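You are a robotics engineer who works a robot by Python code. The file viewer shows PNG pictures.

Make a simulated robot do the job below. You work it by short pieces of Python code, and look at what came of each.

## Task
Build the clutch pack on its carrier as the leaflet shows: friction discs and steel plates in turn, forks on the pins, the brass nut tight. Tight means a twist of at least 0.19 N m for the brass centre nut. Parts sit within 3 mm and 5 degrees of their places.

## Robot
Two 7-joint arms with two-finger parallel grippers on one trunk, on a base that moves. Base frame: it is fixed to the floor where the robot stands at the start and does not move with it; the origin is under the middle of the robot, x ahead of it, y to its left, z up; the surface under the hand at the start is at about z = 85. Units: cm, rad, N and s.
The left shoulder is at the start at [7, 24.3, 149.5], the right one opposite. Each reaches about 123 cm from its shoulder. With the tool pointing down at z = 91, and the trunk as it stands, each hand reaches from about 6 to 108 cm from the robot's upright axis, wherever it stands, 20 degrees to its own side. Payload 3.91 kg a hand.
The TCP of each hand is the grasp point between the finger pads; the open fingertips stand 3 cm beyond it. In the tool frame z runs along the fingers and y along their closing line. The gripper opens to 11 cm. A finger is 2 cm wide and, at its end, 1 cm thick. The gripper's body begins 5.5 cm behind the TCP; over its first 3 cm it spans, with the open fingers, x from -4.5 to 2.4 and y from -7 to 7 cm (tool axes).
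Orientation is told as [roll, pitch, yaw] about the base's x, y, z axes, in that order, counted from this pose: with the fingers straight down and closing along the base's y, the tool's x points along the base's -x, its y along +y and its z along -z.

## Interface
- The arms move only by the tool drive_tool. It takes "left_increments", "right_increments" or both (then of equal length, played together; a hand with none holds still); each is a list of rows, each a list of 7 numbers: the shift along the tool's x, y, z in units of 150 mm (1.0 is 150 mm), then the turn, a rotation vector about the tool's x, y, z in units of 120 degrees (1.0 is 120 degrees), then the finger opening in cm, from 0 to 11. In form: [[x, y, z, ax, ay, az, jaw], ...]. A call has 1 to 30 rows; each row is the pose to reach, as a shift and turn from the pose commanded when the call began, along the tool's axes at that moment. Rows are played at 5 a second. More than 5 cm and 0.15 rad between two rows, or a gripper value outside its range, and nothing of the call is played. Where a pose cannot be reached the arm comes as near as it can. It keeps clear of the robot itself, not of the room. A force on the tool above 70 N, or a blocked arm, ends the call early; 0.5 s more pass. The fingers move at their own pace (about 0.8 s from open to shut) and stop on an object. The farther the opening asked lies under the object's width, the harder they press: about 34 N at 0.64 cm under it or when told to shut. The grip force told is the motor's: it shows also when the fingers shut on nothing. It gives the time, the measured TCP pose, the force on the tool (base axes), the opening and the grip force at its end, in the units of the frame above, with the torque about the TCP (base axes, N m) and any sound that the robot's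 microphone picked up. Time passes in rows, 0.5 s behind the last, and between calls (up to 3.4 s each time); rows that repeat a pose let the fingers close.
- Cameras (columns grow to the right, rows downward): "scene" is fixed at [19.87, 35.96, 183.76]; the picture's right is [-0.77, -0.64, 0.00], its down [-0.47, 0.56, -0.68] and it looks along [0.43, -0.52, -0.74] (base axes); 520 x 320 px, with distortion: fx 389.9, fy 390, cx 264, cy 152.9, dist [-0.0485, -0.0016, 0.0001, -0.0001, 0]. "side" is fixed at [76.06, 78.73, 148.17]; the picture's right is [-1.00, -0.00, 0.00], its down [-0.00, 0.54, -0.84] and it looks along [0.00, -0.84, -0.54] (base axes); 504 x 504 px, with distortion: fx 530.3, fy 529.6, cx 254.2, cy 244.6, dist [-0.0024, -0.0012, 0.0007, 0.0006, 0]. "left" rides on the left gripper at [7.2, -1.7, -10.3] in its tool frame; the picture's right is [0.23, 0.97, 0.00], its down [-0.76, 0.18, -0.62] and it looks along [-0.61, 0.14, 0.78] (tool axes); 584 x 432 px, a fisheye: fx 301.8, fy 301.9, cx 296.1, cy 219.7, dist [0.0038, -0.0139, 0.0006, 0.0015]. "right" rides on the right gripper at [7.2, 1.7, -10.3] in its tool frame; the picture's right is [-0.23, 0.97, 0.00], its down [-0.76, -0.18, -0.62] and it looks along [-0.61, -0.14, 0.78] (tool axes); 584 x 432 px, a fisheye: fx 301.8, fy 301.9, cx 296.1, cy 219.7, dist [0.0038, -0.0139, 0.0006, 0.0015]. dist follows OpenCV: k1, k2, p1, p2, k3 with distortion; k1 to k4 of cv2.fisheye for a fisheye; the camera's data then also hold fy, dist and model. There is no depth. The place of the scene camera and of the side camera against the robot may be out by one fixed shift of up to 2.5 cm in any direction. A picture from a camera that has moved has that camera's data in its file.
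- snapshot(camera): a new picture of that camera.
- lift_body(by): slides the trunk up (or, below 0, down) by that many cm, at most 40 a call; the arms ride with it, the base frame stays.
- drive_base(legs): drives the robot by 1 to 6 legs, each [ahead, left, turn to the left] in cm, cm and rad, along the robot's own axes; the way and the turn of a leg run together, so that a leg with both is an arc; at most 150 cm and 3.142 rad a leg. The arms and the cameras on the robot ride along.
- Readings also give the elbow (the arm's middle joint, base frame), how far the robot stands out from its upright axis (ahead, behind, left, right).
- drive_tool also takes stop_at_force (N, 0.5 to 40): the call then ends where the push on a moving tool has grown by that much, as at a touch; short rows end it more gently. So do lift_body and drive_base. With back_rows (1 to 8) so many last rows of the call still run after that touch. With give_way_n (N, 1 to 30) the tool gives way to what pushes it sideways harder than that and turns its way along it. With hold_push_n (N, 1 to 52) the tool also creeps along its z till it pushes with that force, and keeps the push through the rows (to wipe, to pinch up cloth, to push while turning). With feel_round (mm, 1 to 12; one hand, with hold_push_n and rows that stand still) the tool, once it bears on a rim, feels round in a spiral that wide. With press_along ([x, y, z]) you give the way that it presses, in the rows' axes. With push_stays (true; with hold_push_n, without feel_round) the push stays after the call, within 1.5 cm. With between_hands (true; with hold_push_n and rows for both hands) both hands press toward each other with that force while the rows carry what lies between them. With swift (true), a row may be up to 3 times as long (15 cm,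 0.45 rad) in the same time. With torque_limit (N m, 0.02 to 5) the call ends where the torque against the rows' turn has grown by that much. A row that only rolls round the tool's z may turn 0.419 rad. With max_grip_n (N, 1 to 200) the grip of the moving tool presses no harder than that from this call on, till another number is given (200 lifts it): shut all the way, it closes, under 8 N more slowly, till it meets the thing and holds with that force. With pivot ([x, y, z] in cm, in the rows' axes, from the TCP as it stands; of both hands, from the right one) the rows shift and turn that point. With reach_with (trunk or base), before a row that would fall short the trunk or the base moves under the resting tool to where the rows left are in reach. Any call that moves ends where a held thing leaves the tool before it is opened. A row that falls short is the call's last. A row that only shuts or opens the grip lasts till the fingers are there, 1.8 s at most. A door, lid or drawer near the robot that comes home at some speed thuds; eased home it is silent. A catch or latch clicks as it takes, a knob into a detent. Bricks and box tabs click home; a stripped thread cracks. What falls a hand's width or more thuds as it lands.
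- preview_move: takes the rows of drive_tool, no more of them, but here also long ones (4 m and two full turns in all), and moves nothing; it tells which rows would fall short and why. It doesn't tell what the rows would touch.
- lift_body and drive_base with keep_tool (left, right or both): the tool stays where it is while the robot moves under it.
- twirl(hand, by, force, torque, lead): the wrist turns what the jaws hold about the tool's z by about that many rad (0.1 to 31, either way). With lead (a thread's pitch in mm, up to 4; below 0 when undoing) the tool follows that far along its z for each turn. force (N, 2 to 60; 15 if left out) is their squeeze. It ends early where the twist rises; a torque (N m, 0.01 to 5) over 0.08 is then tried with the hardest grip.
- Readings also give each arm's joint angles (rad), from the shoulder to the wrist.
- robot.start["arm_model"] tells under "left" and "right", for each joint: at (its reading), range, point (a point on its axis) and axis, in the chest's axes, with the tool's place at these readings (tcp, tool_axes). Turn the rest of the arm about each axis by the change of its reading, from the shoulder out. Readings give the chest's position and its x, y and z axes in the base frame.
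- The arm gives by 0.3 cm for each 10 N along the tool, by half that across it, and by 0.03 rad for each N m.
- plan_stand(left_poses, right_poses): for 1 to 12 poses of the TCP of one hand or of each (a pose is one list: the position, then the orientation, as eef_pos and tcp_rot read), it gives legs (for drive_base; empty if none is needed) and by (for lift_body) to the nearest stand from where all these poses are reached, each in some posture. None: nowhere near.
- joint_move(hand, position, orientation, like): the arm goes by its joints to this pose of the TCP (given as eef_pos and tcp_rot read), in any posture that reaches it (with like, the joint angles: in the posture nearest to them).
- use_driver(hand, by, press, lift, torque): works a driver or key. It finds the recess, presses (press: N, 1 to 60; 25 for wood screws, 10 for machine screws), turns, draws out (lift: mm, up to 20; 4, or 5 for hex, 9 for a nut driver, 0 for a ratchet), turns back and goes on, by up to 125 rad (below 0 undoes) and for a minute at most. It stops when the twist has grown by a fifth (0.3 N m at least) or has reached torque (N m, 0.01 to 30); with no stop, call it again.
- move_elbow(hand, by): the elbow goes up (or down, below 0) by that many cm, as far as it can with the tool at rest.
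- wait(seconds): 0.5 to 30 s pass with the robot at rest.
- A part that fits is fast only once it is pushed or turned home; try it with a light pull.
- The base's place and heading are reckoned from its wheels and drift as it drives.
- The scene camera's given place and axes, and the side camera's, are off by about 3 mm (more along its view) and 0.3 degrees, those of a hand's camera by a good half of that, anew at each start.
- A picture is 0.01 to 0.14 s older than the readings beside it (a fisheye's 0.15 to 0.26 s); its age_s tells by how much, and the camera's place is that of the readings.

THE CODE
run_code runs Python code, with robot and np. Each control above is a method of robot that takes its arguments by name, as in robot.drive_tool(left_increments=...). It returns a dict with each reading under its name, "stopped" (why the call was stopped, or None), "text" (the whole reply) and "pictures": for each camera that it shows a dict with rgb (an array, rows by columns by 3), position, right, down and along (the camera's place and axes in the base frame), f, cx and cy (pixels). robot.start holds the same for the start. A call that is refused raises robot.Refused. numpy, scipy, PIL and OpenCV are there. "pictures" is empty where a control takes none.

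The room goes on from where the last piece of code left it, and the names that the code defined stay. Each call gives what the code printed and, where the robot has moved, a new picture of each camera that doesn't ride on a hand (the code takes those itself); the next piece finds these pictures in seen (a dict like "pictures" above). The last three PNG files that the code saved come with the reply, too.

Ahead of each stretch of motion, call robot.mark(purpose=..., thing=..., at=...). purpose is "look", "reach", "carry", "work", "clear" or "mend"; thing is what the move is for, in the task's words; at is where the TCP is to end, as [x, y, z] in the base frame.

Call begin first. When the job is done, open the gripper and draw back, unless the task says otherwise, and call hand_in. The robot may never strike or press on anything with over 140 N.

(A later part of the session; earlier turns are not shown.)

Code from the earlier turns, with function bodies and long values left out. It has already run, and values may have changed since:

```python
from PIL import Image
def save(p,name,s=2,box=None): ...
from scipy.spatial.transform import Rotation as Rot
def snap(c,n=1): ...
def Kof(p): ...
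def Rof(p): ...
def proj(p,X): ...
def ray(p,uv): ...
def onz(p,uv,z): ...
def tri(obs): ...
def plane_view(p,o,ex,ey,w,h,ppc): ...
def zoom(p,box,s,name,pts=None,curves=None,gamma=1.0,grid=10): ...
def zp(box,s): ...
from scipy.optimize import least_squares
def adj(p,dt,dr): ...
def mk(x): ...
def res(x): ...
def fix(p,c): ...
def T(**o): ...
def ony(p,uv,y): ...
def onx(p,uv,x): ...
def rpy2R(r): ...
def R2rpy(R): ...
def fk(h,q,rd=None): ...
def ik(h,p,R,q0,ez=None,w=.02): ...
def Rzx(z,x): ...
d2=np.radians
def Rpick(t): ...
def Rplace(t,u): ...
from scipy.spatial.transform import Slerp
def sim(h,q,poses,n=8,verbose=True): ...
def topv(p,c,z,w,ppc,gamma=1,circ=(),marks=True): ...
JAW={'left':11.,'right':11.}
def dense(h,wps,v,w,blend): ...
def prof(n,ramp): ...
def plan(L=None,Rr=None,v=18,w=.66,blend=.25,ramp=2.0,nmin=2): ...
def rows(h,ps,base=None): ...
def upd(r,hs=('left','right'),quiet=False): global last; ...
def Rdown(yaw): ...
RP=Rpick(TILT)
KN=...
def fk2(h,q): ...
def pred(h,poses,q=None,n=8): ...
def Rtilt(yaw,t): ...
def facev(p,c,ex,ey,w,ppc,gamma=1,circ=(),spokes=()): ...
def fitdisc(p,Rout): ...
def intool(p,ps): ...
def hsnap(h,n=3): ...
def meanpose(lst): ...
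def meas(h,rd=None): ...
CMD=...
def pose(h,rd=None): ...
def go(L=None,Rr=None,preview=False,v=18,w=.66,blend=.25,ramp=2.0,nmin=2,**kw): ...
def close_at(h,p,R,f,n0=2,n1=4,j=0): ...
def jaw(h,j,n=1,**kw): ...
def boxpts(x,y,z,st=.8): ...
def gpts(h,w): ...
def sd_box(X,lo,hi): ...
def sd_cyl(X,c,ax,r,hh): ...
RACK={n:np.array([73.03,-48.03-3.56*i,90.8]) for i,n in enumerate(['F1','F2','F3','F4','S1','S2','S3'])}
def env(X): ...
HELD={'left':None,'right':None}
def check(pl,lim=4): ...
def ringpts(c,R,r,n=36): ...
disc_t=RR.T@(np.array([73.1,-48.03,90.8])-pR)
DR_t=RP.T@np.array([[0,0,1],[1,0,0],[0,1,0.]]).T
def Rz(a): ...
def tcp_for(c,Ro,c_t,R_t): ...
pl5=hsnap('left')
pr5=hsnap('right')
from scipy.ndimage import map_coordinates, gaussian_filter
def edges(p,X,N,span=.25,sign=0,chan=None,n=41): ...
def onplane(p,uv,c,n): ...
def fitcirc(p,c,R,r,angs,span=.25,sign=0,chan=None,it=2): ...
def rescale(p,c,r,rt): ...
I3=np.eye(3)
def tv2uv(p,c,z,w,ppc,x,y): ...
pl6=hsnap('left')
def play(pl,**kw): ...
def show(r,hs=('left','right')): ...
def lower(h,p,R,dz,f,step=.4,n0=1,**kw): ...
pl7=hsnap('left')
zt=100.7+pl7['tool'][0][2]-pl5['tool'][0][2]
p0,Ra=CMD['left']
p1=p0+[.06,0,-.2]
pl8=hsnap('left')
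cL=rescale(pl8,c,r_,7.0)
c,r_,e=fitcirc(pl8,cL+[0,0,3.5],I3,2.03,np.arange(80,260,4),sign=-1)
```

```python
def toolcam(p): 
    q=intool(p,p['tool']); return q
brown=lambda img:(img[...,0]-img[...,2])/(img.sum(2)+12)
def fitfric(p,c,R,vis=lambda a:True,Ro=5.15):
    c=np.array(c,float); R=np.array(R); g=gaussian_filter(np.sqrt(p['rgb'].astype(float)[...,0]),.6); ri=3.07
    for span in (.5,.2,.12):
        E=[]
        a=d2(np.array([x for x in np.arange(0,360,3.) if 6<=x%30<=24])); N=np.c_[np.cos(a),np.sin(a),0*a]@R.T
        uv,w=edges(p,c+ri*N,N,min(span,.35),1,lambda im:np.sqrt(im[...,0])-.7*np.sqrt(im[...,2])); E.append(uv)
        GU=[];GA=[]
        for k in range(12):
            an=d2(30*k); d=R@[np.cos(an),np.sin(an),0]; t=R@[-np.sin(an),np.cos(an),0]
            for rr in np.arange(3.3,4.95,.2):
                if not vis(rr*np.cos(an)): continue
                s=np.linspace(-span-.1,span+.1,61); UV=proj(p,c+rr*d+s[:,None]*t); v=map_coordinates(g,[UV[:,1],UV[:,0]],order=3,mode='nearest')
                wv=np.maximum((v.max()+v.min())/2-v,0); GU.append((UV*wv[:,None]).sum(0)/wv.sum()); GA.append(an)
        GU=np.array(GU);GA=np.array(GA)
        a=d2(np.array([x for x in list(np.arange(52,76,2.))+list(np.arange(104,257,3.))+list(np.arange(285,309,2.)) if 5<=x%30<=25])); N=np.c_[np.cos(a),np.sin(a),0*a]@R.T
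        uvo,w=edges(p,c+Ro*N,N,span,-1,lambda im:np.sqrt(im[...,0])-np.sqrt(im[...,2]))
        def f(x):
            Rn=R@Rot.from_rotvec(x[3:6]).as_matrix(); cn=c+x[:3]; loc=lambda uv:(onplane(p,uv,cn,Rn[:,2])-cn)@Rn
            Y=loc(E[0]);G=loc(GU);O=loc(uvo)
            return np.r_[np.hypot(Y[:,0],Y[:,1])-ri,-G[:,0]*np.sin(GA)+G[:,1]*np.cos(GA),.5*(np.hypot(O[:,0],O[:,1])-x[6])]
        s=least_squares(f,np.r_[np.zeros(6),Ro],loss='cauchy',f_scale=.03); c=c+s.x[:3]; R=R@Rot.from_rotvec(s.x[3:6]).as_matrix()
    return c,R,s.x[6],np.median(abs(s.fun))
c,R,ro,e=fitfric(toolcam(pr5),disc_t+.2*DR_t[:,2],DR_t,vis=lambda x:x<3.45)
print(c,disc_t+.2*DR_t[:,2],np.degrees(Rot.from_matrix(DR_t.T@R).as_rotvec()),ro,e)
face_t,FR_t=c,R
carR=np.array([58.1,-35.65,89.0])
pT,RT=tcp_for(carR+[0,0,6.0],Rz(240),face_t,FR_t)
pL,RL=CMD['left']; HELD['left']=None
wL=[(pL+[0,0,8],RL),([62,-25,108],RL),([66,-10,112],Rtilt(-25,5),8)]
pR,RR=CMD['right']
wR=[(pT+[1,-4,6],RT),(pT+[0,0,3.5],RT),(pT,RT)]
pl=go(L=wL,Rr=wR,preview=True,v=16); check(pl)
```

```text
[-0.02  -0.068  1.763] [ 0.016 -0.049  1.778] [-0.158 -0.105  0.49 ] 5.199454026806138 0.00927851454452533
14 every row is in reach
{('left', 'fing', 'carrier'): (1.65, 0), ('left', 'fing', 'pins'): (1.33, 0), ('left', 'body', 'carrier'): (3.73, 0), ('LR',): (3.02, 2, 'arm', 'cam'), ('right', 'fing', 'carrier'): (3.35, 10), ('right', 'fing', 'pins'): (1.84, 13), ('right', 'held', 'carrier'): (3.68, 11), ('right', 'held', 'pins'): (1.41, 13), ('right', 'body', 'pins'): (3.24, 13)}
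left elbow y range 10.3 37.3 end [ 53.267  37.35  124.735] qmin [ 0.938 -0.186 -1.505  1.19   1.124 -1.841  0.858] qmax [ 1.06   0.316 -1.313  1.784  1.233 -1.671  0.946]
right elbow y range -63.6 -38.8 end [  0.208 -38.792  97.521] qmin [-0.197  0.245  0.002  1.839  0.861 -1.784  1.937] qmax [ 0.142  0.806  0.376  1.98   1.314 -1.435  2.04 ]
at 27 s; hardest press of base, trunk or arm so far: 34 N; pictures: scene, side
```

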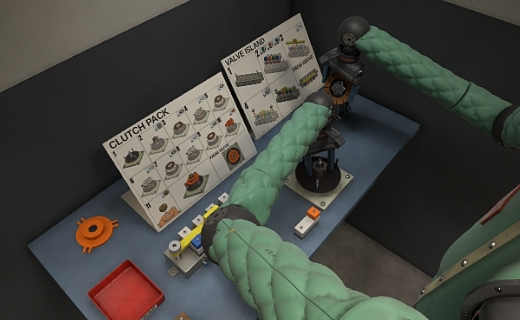

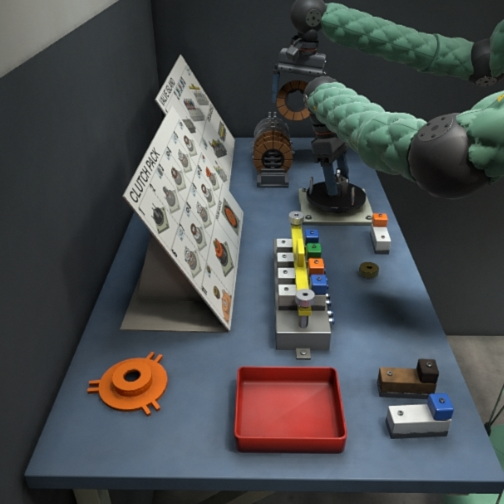

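```python
def merge(a,b,delay):
    (ha,pa),=a.items(); (hb,pb),=b.items()
    pb=[CMD[hb]+(JAW[hb],)]*delay+pb; n=max(len(pa),len(pb))
    return {ha:pa+[pa[-1]]*(n-len(pa)),hb:pb+[pb[-1]]*(n-len(pb))}
pl=merge(plan(L=wL,v=18),plan(Rr=wR,v=12,ramp=3),4); check(pl); print(len(pl['left']))
robot.mark(purpose='carry',thing='first friction disc',at=list(pT-[0,0,4.5]))
r=play(pl)
pr6=hsnap('right'); print(pr6['tool'][0],CMD['right'][0]); save(pr6,'a.png'); pl9=hsnap('left'); save(pl9,'c.png')
Image.fromarray(topv(pr6,carR,92.7,16,70,.5,(2.05,2.5,6))).save('b.png')
```

```text
{('left', 'fing', 'carrier'): (1.72, 0), ('left', 'fing', 'pins'): (1.36, 0), ('left', 'body', 'carrier'): (3.8, 0), ('LR',): (4.79, 1, 'arm', 'cam'), ('right', 'fing', 'carrier'): (3.45, 15), ('right', 'held', 'carrier'): (3.84, 16), ('right', 'fing', 'pins'): (1.84, 18), ('right', 'held', 'pins'): (1.41, 18), ('right', 'body', 'pins'): (3.24, 18)}
left elbow y range 10.3 37.4 end [ 53.268  37.351 124.737] qmin [ 0.938 -0.185 -1.505  1.191  1.125 -1.841  0.859] qmax [ 1.06   0.316 -1.313  1.784  1.231 -1.672  0.946]
right elbow y range -63.9 -38.8 end [  0.211 -38.782  97.518] qmin [-0.197  0.244 -0.014  1.834  0.845 -1.79   1.937] qmax [ 0.153  0.816  0.379  1.982  1.318 -1.435  2.04 ]
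19
t 31.6 stopped:  {'hardest press of base, trunk or arm so far': '34 N', 'stops so far': 1}
  left [66.01, -10.06, 112.34] [-0.001, 0.086, -0.437] F [-0.3, 0.4, -0.8]  T [-0.01, 0.01, 0.0] w 7.92 0.1 
     q [1.169, 0.328, -1.44, 1.782, 1.264, -1.686, 0.983] elb [55.39, 37.99, 129.72]
  right [57.4, -37.08, 95.79] [0.005, 1.049, -2.1] F [-0.6, -1.1, -0.2]  T [-0.04, 0.01, 0.04] w 10.22 28.9 
     q [-0.197, 0.26, 0.333, 1.918, 1.299, -1.415, 1.922] elb [0.42, -39.07, 98.05]
[ 57.426 -36.998  95.727] [ 57.386 -36.992  95.896]
at 32 s; hardest press of base, trunk or arm so far: 34 N; pictures: scene, side, a.png, c.png, b.png
```

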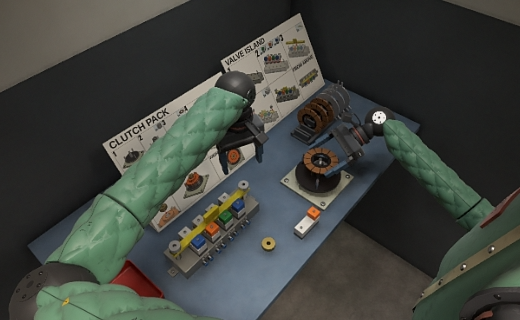

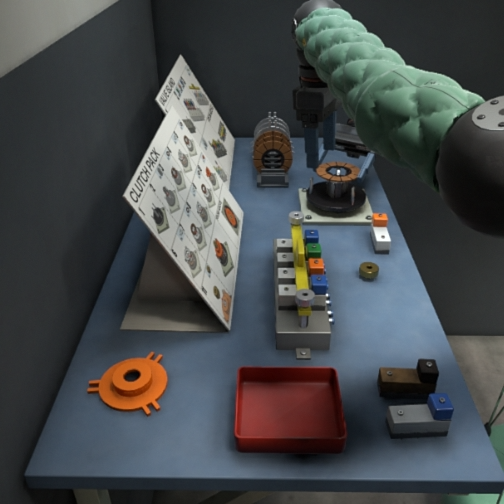

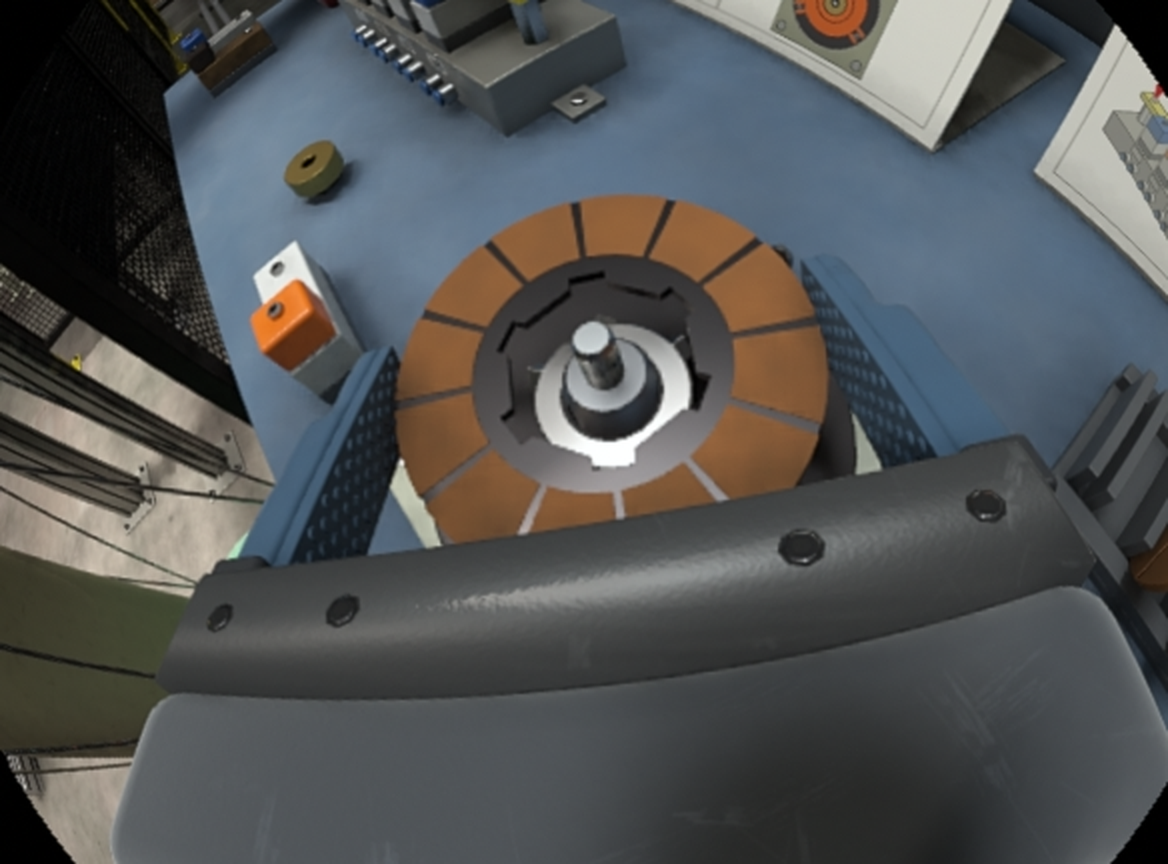

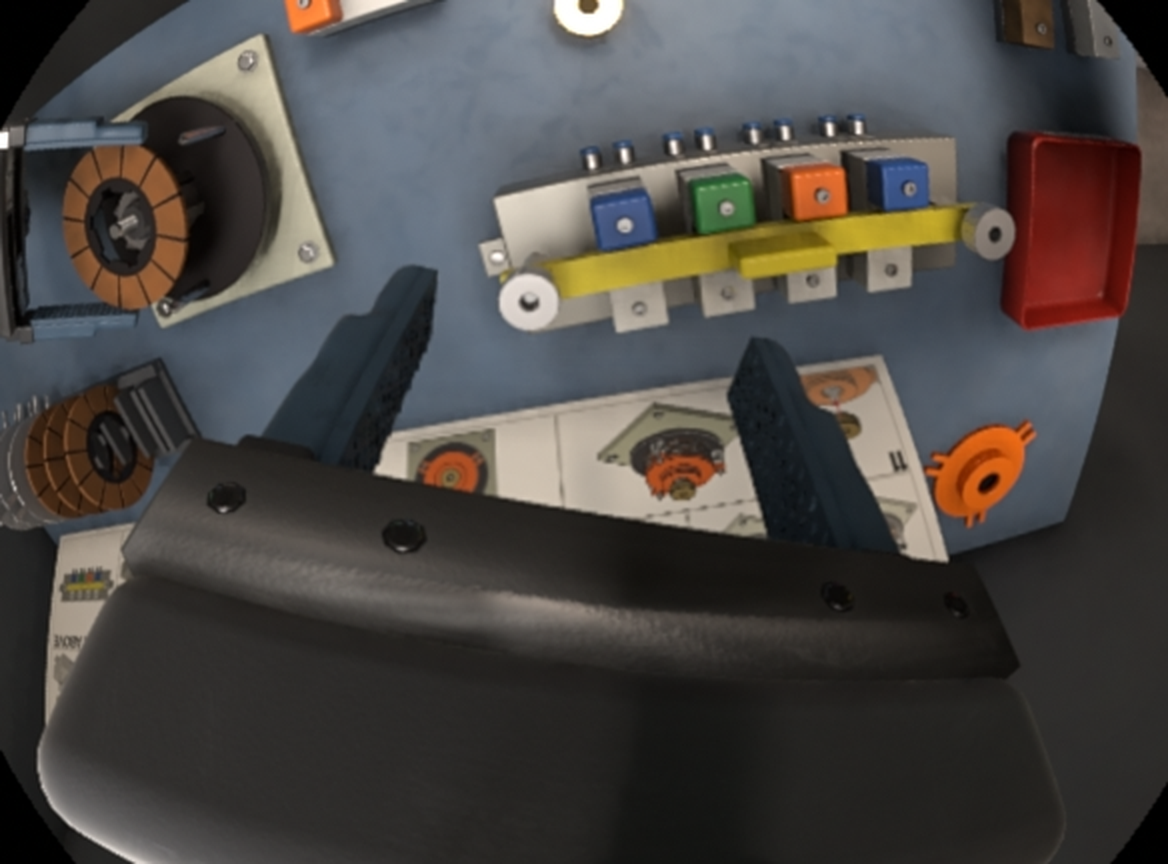

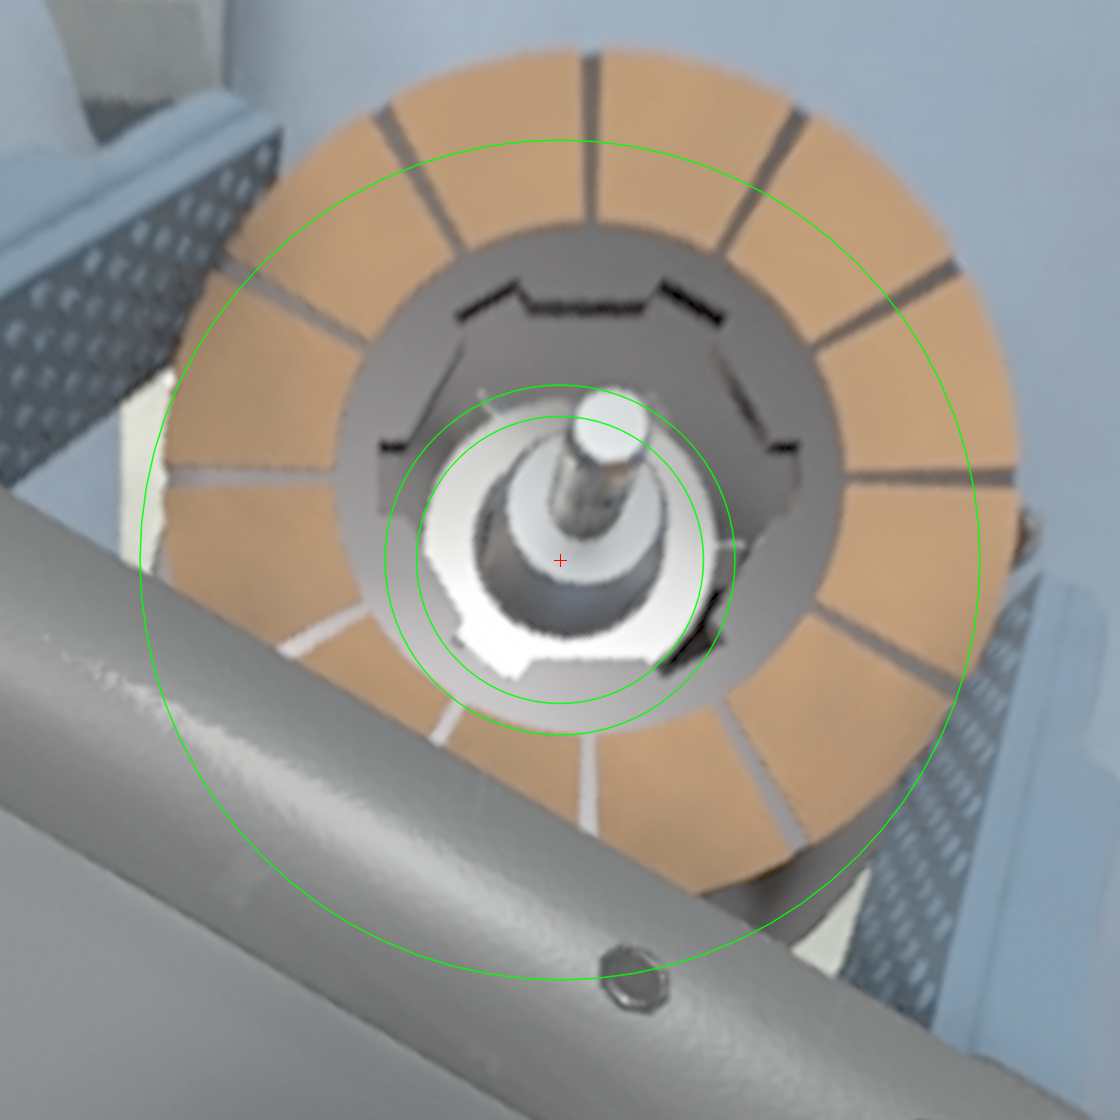

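```python
print('fence feet',onz(pr6,(116,228),0),onz(pr6,(70,250),0), 'dark post az',[ (ray(pr6,uv)[0][0]/ray(pr6,uv)[0][1]).round(3) for uv in [(120,203),(60,160),(5,125)]],pr6['position'])
def zang(R): return np.degrees(np.arctan2(R[1,0],R[0,0]))
def measure_fric(pr,plf,guess):
    pt,Rt=pr['tool']
    c,R,ro,e=fitfric(pr,pt+Rt@face_t,Rt@FR_t,vis=lambda x:x<3.45)
    print('disc',c,'n',R[:,2],'ang',zang(R)%360,'in tool',Rt.T@(c-pt),np.degrees(Rot.from_matrix(FR_t.T@Rt.T@R).as_rotvec()))
    return c,R
cD,RD=measure_fric(pr6,pl9,None)
ch,rh,e=fitcirc(pr6,[58.23,-35.42,92.7],I3,2.08,list(np.arange(-20,40,3))+list(np.arange(100,185,3)),span=.15,sign=-1); print('hub',ch,rh,e,rescale(pr6,ch,rh,2.05),rescale(pr6,ch,rh,2.03))
suv=tv2uv(pr6,carR,92.7,16,70,610,426); cs,rs,e=fitcirc(pr6,onz(pr6,suv,95.8),I3,.42,np.arange(0,360,10),span=.12,sign=-1); print('stud',cs,rs,e)
c2,r2,e=fitcirc(pr6,onz(pr6,tv2uv(pr6,carR,92.7,16,70,586,505),94),I3,1.05,np.arange(140,370,5),span=.12,sign=-1); print('shaft top',c2,r2,e)
cl,Rl,ro,e=fitfric(pl9,cD,RD); print('left sees disc',cl,Rl[:,2],zang(Rl)%360,e)
Xd=tri([(pr6,proj(pr6,cD)),(pl9,proj(pl9,cl))]); print(Xd)
zoom(pl9,(20,60,120,165),10,'a.png',gamma=.6,pts=[cl])
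```

```text
fence feet [-8.681 62.094  0.   ] [-45.825  76.326   0.   ] dark post az [np.float64(-0.491), np.float64(-0.479), np.float64(-0.497)] [ 55.955 -42.282 106.863]
disc [ 58.107 -35.708  94.96 ] n [-0.002  0.008  1.   ] ang 239.6374034537775 in tool [ 0.063 -0.071  1.645] [ 0.389 -0.291 -0.259]
hub [ 58.237 -35.421  92.7  ] 2.087716944160206 0.010724434662183313 [ 58.196 -35.545  92.956] [ 58.174 -35.611  93.092]
stud [ 58.199 -35.599  95.8  ] 0.4071681236968321 0.006947488933667423
shaft top [ 58.216 -35.579  94.   ] 0.9903157514032811 0.005985474050287265
left sees disc [ 57.989 -36.626  93.702] [ 0.001 -0.003  1.   ] 239.75882399460042 0.012737563857650791
(array([ 58.095, -35.61 ,  94.79 ]), [array([-0.8,  0.5]), array([0.1, 0.3])])
at 32 s; hardest press of base, trunk or arm so far: 34 N; pictures: a.png
```

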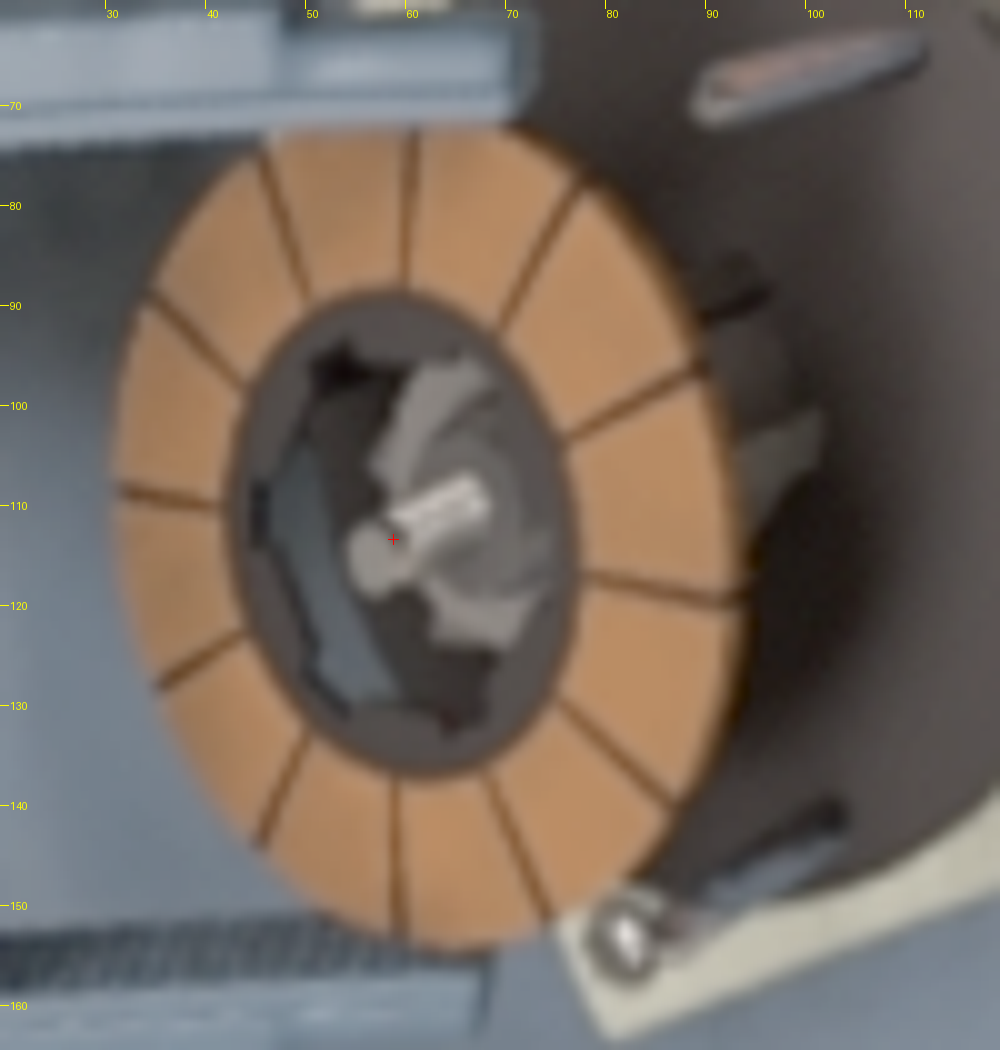

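```python
def relstud(pr,plf,cD,cl,sg):
    # shift left camera so that its ray to the disc centre meets cD
    d=ray(plf,proj(plf,cl))[0]; o=np.array(plf['position']); sh=(cD-o)-d*((cD-o)@d)
    q=dict(plf); q['position']=o+sh
    cs,rs,e=fitcirc(pr,sg,I3,.41,np.arange(0,360,10),span=.2,sign=-1,it=3)
    cs2,rs2,e2=fitcirc(q,cs,I3,.45,np.arange(130,400,10),span=.25,sign=-1,it=3)
    X,res=tri([(pr,proj(pr,cs)),(q,proj(q,cs2))]); print('stud r',rs.round(3),rs2.round(3),'res',res,'stud',X,'stud-disc',X-cD)
    return X,q
X,q=relstud(pr6,pl9,cD,cl,cs)
print(tri([(pr6,proj(pr6,cs)),(q,zp((20,60),10)(379,558))])[0]-cD)
Image.fromarray(topv(pr6,[58.2,-35.55],92.65,7,150,.6,(2.05,2.5))).save('b.png')
```

```text
stud r 0.408 0.436 res [array([-0.1,  0.1]), array([0., 0.])] stud [ 58.231 -35.492  95.625] stud-disc [0.124 0.216 0.665]
[0.135 0.244 0.617]
at 32 s; hardest press of base, trunk or arm so far: 34 N; pictures: b.png
```

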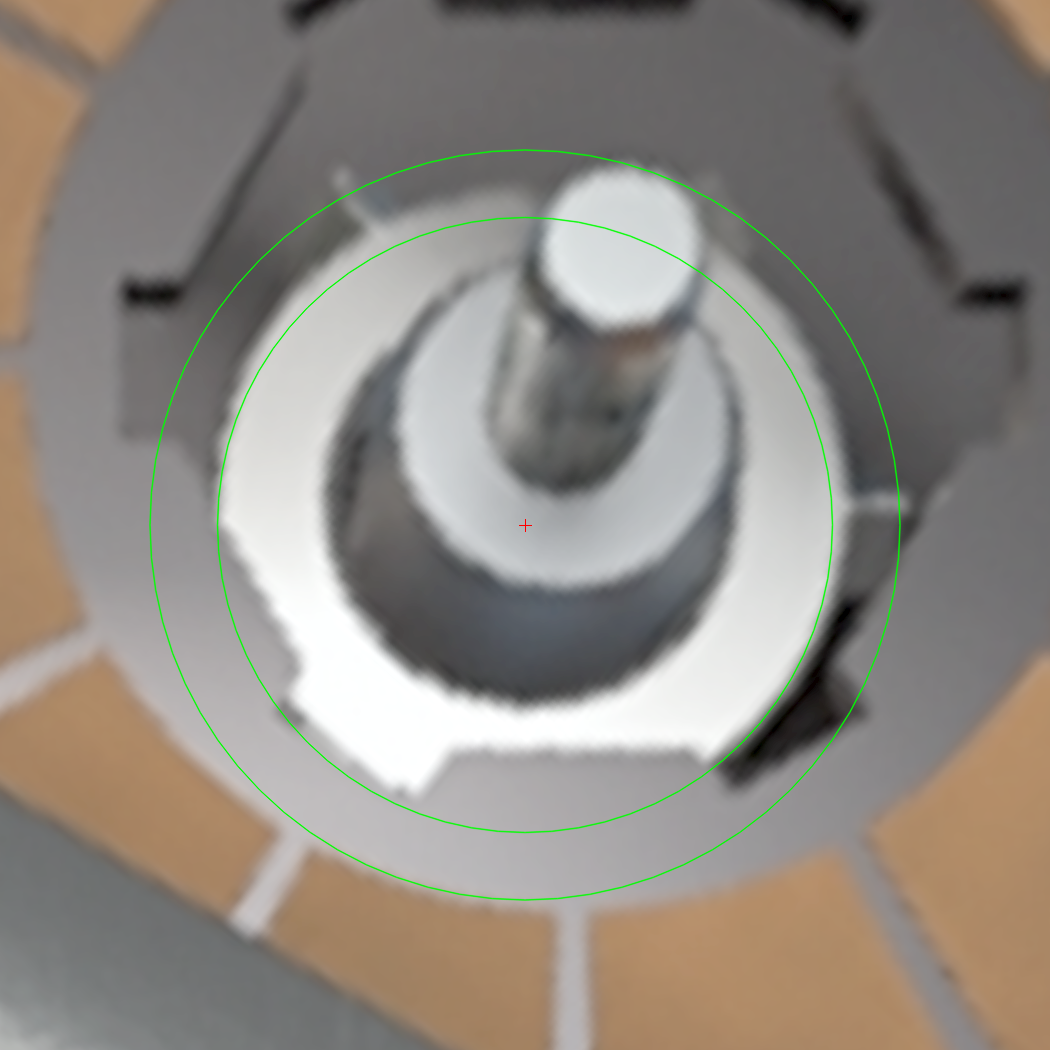

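```python
def adjust(h,c_t,d=(0,0,0),yaw=0,tilt=None):
    p,R=CMD[h]; c=p+R@c_t; Rn=Rz(yaw)@R
    if tilt is not None: Rn=Rot.from_rotvec(tilt).as_matrix()@Rn
    return c+np.array(d)-Rn@c_t,Rn
def look_fric(name='b.png'):
    global prx,plx
    prx=hsnap('right'); plx=hsnap('left')
    cD,RD=measure_fric(prx,plx,None); cl,Rl,ro,e=fitfric(plx,cD,RD); print('left: n',Rl[:,2],'ang',zang(Rl)%360)
    X,q=relstud(prx,plx,cD,cl,STUD)
    Image.fromarray(np.hstack([topv(prx,X,X[2]-2.8,7,110,.6,(2.06,)),topv(q,X,X[2]-2.8,7,110,.6,(2.06,))])).save(name)
    return X-cD,RD
STUD=X.copy()
r=go(Rr=[adjust('right',face_t,(.125,.22,-1.3),.3)],v=4)
d,RD=look_fric()
```

```text
t 32.9 stopped:  {'hardest press of base, trunk or arm so far': '34 N', 'stops so far': 1}
  right [57.51, -36.85, 94.64] [0.005, 1.049, -2.1] F [-0.3, 0.2, -1.9]  T [-0.01, -0.02, -0.01] w 10.22 29.3 
     q [-0.194, 0.246, 0.33, 1.899, 1.288, -1.412, 1.901] elb [0.34, -38.74, 97.82]
disc [ 58.27  -35.426  93.803] n [0.002 0.009 1.   ] ang 239.67958107527966 in tool [ 0.066 -0.067  1.641] [ 0.274 -0.361 -0.2  ]
left: n [ 0.002 -0.002  1.   ] ang 239.75701223451864
stud r 0.412 0.483 res [array([-0.1,  0. ]), array([0., 0.])] stud [ 58.215 -35.509  95.577] stud-disc [-0.055 -0.082  1.773]
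at 33 s; hardest press of base, trunk or arm so far: 34 N; pictures: scene, side, b.png
```

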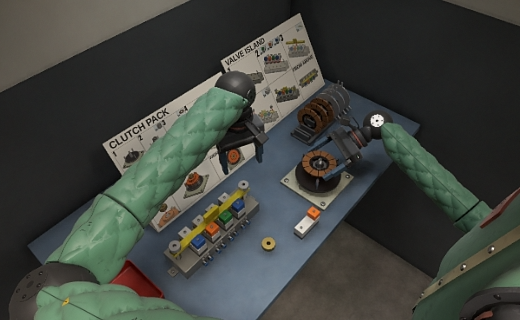

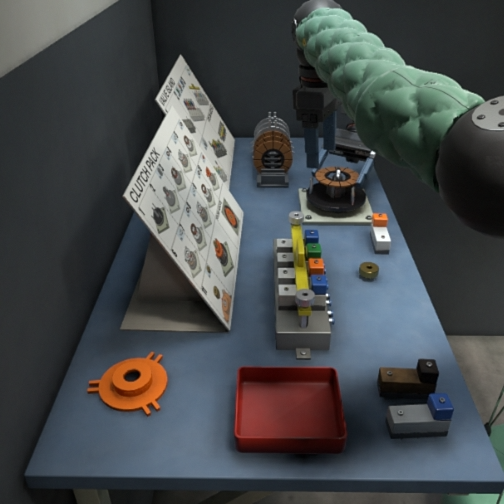

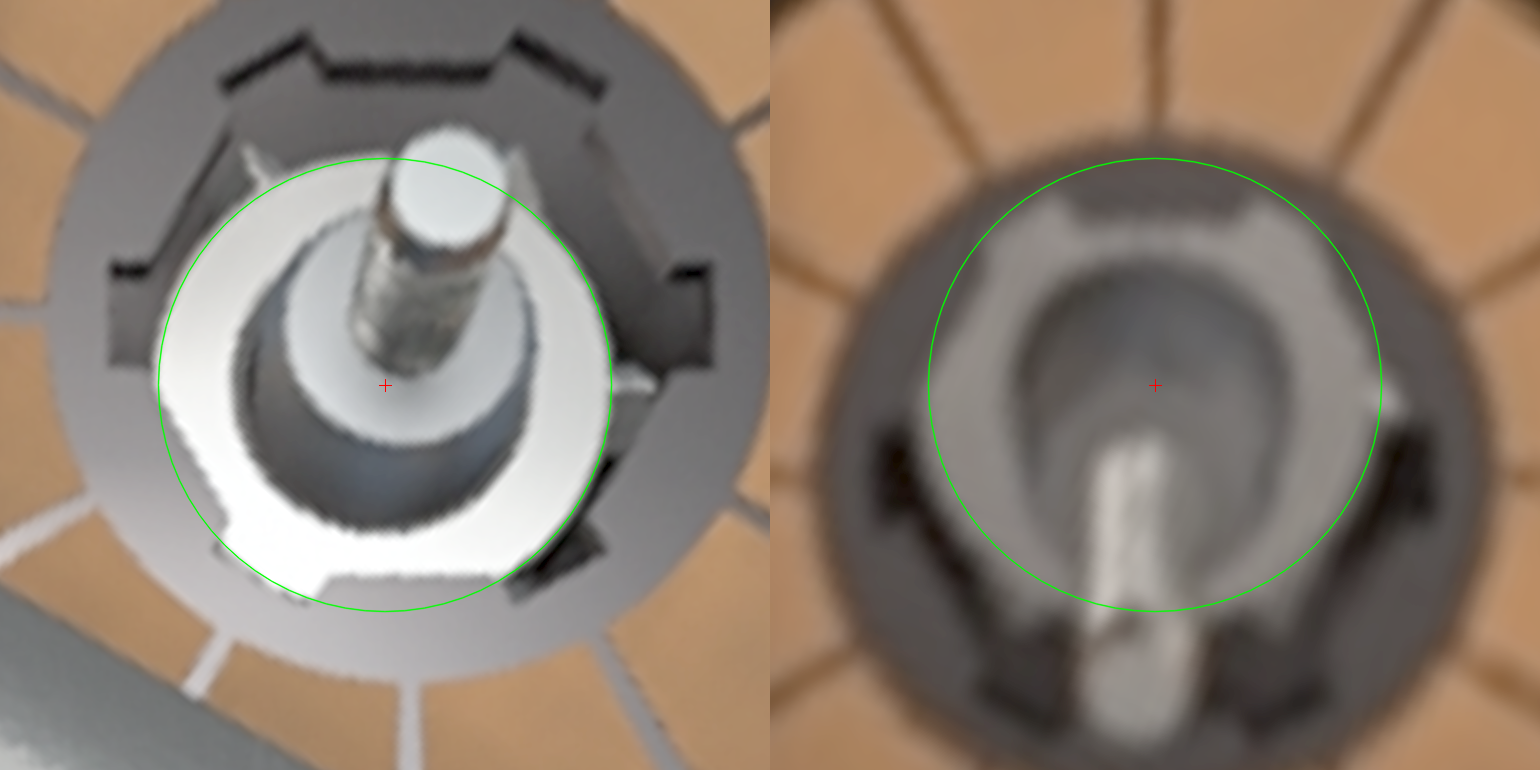

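```python
p1,R1=adjust('right',face_t,(-.07,-.06,-.2),.15)
r=lower('right',p1,R1,3.0,5,step=.35)
d,RD=look_fric(); save(prx,'a.png'); zoom(plx,(10,40,150,170),8,'c.png',gamma=.6)
```

```text
t 35.2 stopped:  {'hardest press of base, trunk or arm so far': '34 N', 'stops so far': 1}
  right [57.56, -36.83, 91.4] [0.002, 1.048, -2.092] F [0.1, 0.4, -1.9]  T [0.02, 0.03, 0.01] w 10.22 29.0 
     q [-0.195, 0.241, 0.318, 1.84, 1.292, -1.395, 1.84] elb [0.32, -38.08, 97.74]
disc [ 58.109 -35.444  90.662] n [-0.005  0.004  1.   ] ang 240.11788441357834 in tool [ 0.117 -0.06   1.562] [ 0.495  0.149 -0.32 ]
left: n [0.001 0.003 1.   ] ang 240.3186916396188
stud r 0.47 0.384 res [array([-0.3,  0.2]), array([0. , 0.1])] stud [ 58.148 -35.54   95.468] stud-disc [ 0.039 -0.096  4.806]
at 35 s; hardest press of base, trunk or arm so far: 34 N; pictures: scene, side, b.png, a.png, c.png
```

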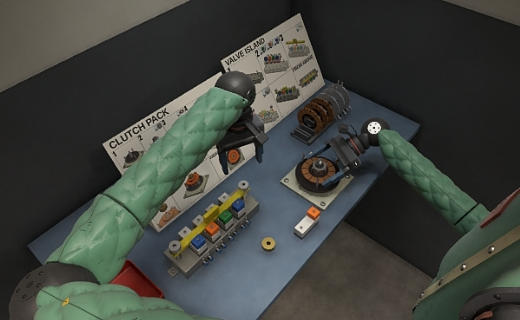

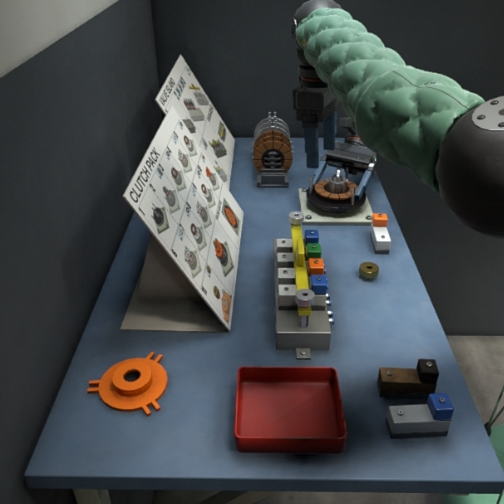

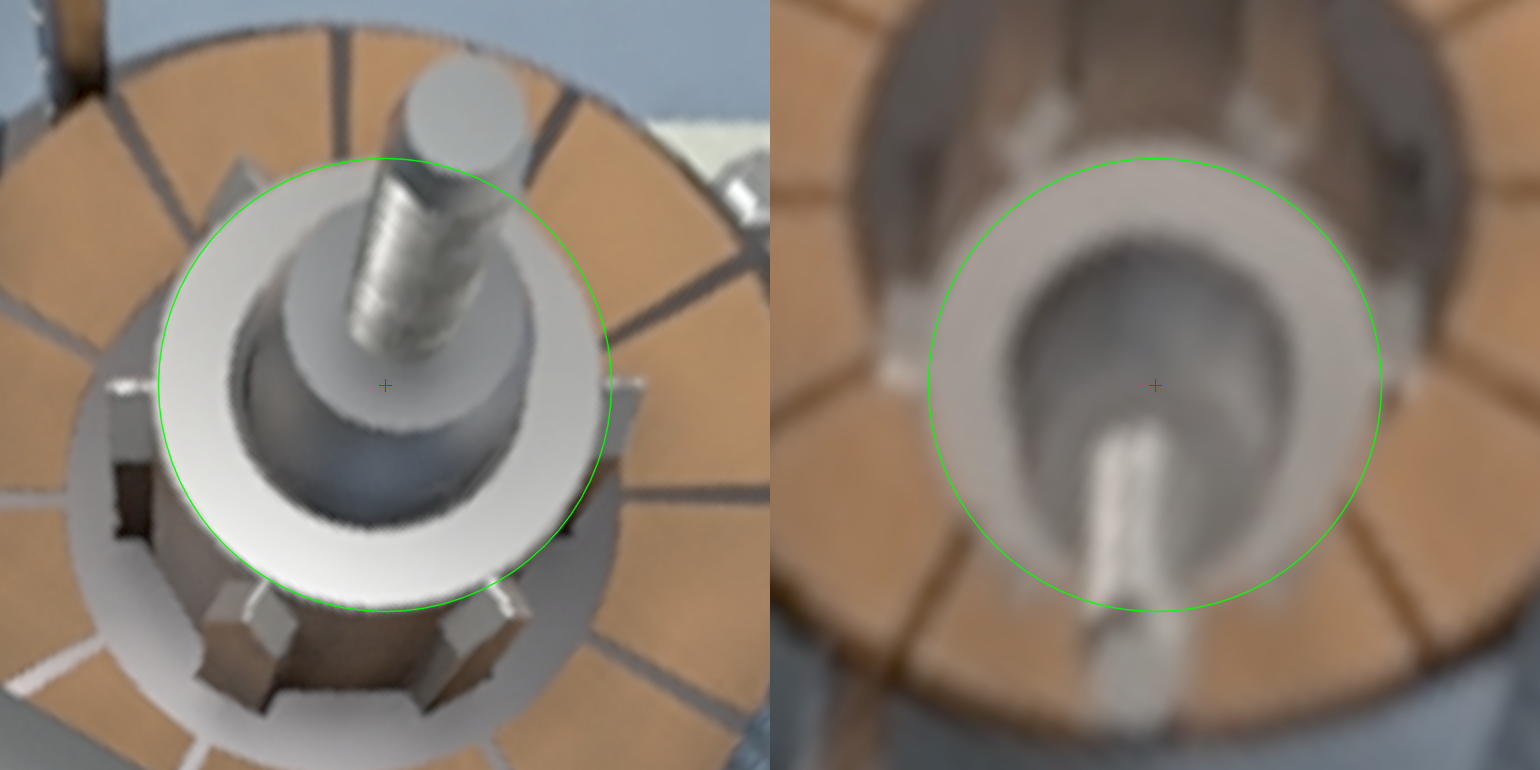

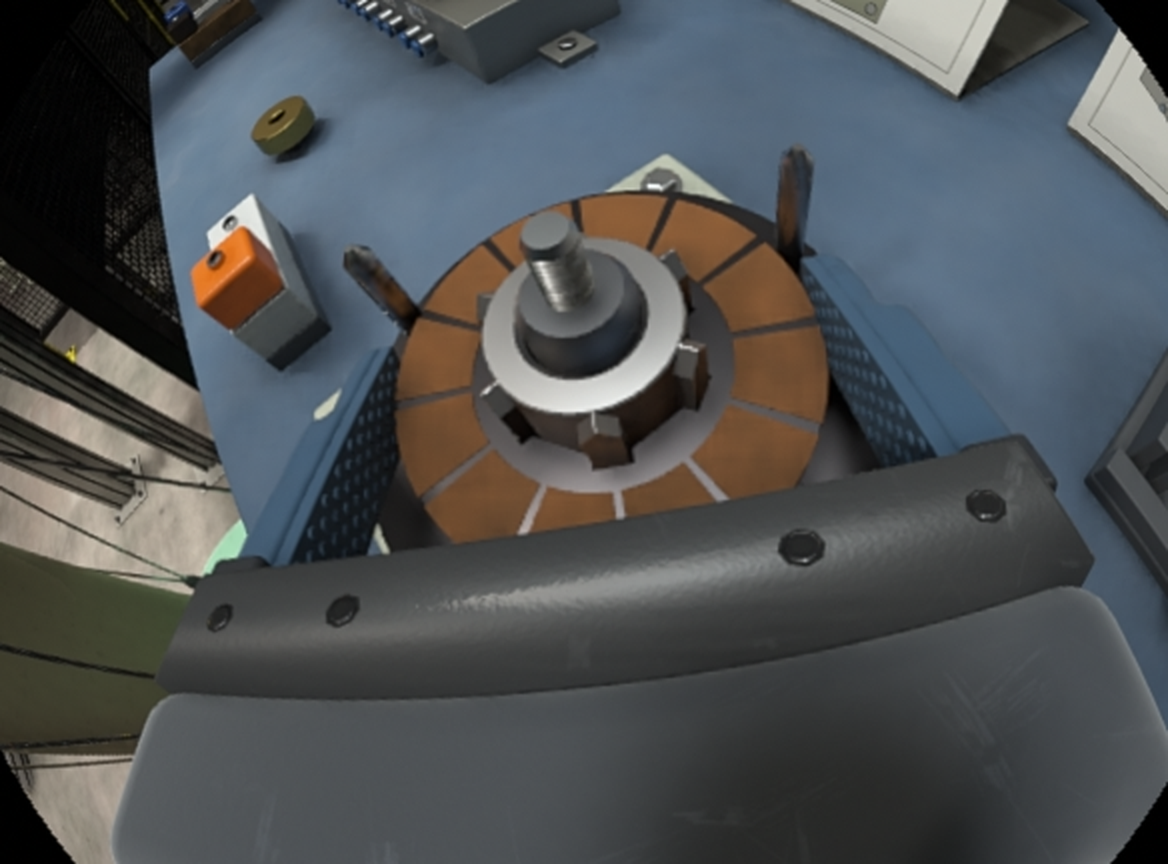

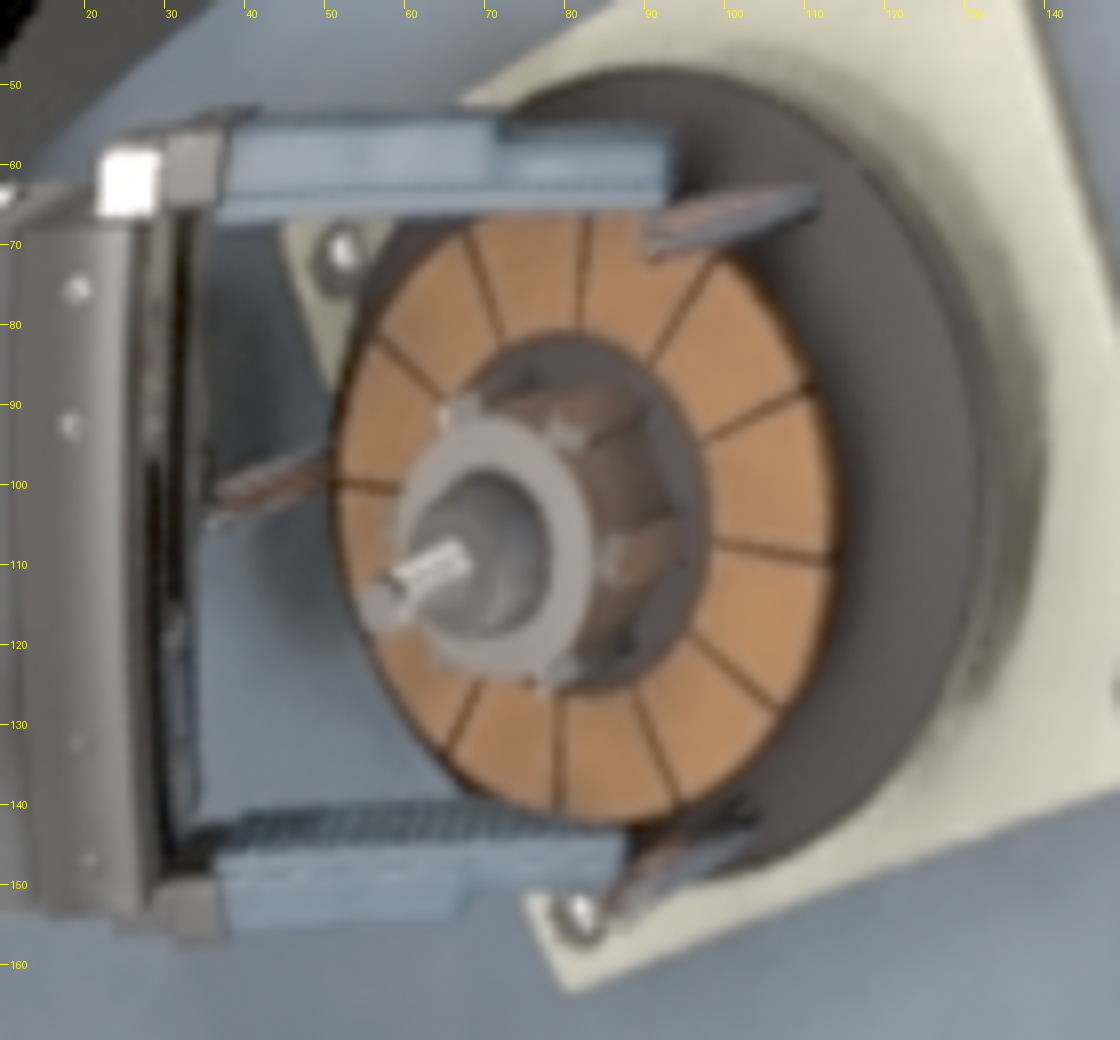

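```python
face0=np.array([.065,-.07,1.64])
ALN=(CMD['right'][0]+CMD['right'][1]@face0, CMD['right'][1]@FR_t, 4.9)   # commanded face centre, disc frame, depth under stud top
print(ALN[0],zang(ALN[1])%360)
robot.mark(purpose='clear',thing='first friction disc',at=list(CMD['right'][0]))
r=jaw('right',11); HELD['right']=None
prx=hsnap('right'); save(prx,'a.png')
c,R,ro,e=fitfric(prx,[58.15,-35.5,89.45],Rz(240),vis=lambda x:0<x<3.45); print(c,R[:,2],zang(R)%360,ro,e)
ct=np.array([-.22,0,2.0])
def to_rack(n,hover=4.5):
    g=RACK[n]-RP@ct; p,R=CMD['right']
    return [(p+[0,0,99.5-p[2]],R),(g+[-2,2,13],RP),(g+[0,0,9.5],RP),(g+[0,0,hover],RP)],g
for k in RACK: RACK[k][0]=73.1+ (RACK[k][1]+48)*.006
wR,g=to_rack('S1'); pl=go(Rr=wR,preview=True,v=17); check(pl); check({'right':[(g,RP,11)]})
```

```text
[ 58.121 -35.545  90.635] 240.44999999999996
t 35.8 stopped:  {'hardest press of base, trunk or arm so far': '34 N', 'stops so far': 1}
  right [57.68, -36.82, 91.41] [0.0, 1.048, -2.094] F [0.8, 0.4, -0.1] [-0.22, 0.02, -0.51] T [0.01, 0.01, 0.0] w 11.0 0.1 
     q [-0.194, 0.241, 0.318, 1.838, 1.293, -1.395, 1.84] elb [0.54, -38.14, 97.99]
[ 58.288 -35.616  90.464] [0.04  0.05  0.998] 240.3314997173638 5.160957368043618 0.027991248617117215
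20 every row is in reach
{('right', 'fing', 'carrier'): (0.65, 0), ('right', 'fing', 'pins'): (0.98, 0), ('right', 'body', 'carrier'): (3.67, 0), ('right', 'body', 'pins'): (0.5, 0), ('LR',): (22.85, 3, 'fing', 'fing'), ('right', 'fing', 'discs'): (1.18, 19)}
right elbow y range -63.9 -38.2 end [ 23.301 -62.21  115.087] qmin [-0.197  0.244 -0.428  1.558  0.364 -1.867  1.797] qmax [ 0.366  0.854  0.333  1.969  1.298 -1.403  2.04 ]
{('right', 'fing', 'table'): (3.92, 0), ('right', 'fing', 'rack'): (1.86, 0), ('right', 'fing', 'discs'): (0.35, 0), ('right', 'body', 'discs'): (0.8, 0), ('right', 'cam', 'discs'): (1.11, 0), ('LR',): (30.81, 0, 'body', 'arm')}
right elbow y range -57.8 -57.8 end [ 22.507 -57.808 110.434] qmin [ 0.297  0.697 -0.307  1.494  0.223 -1.695  1.711] qmax [ 0.297  0.697 -0.307  1.494  0.223 -1.695  1.711]
at 36 s; hardest press of base, trunk or arm so far: 34 N; pictures: scene, side, a.png
```

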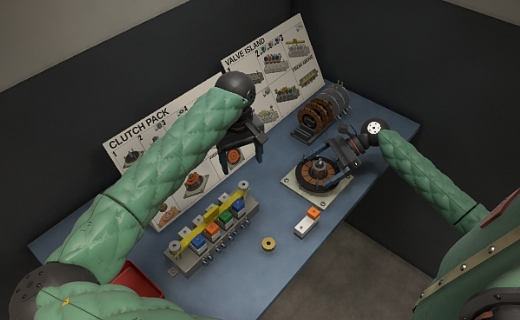

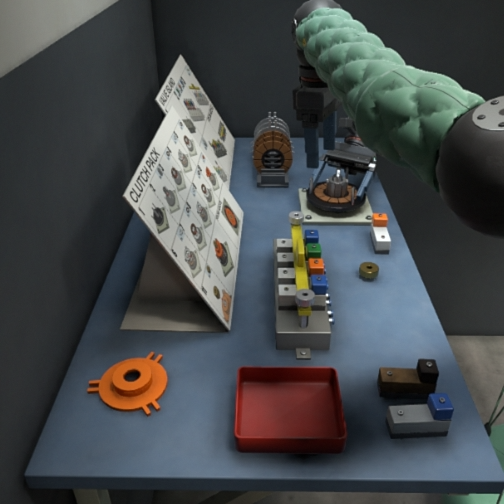

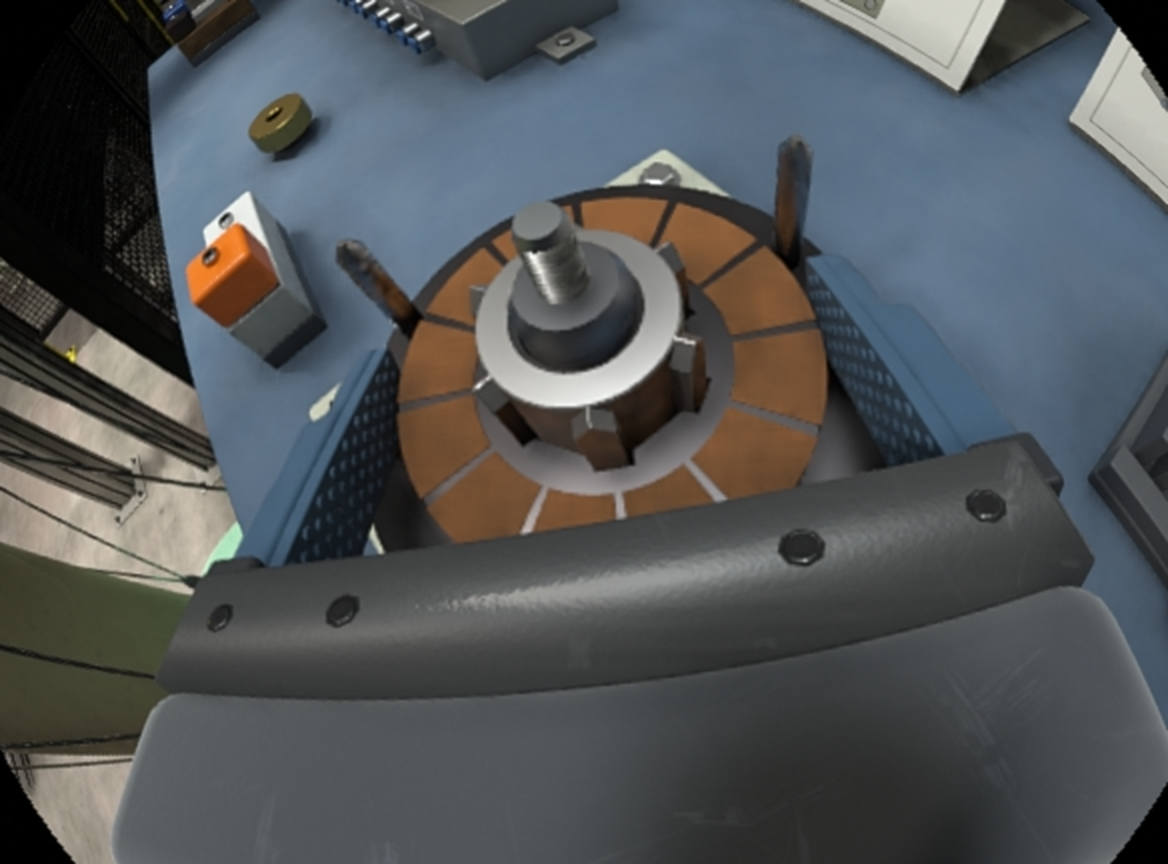

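```python
prx=hsnap('right'); save(prx,'a.png'); print(prx['tool'][0])
c,R,ro,e=fitfric(prx,[58.15,-35.5,89.45],Rz(240),vis=lambda x:0<x<3.45); print(c,R[:,2],zang(R)%360,ro,e)
plx=hsnap('left'); zoom(plx,(10,40,150,170),8,'c.png',gamma=.6)
```

```text
[ 57.64  -36.839  91.286]
[ 58.285 -35.641  90.469] [0.067 0.062 0.996] 240.64400521195836 5.106278201736455 0.036465517214939513
at 36 s; hardest press of base, trunk or arm so far: 34 N; pictures: a.png, c.png
```

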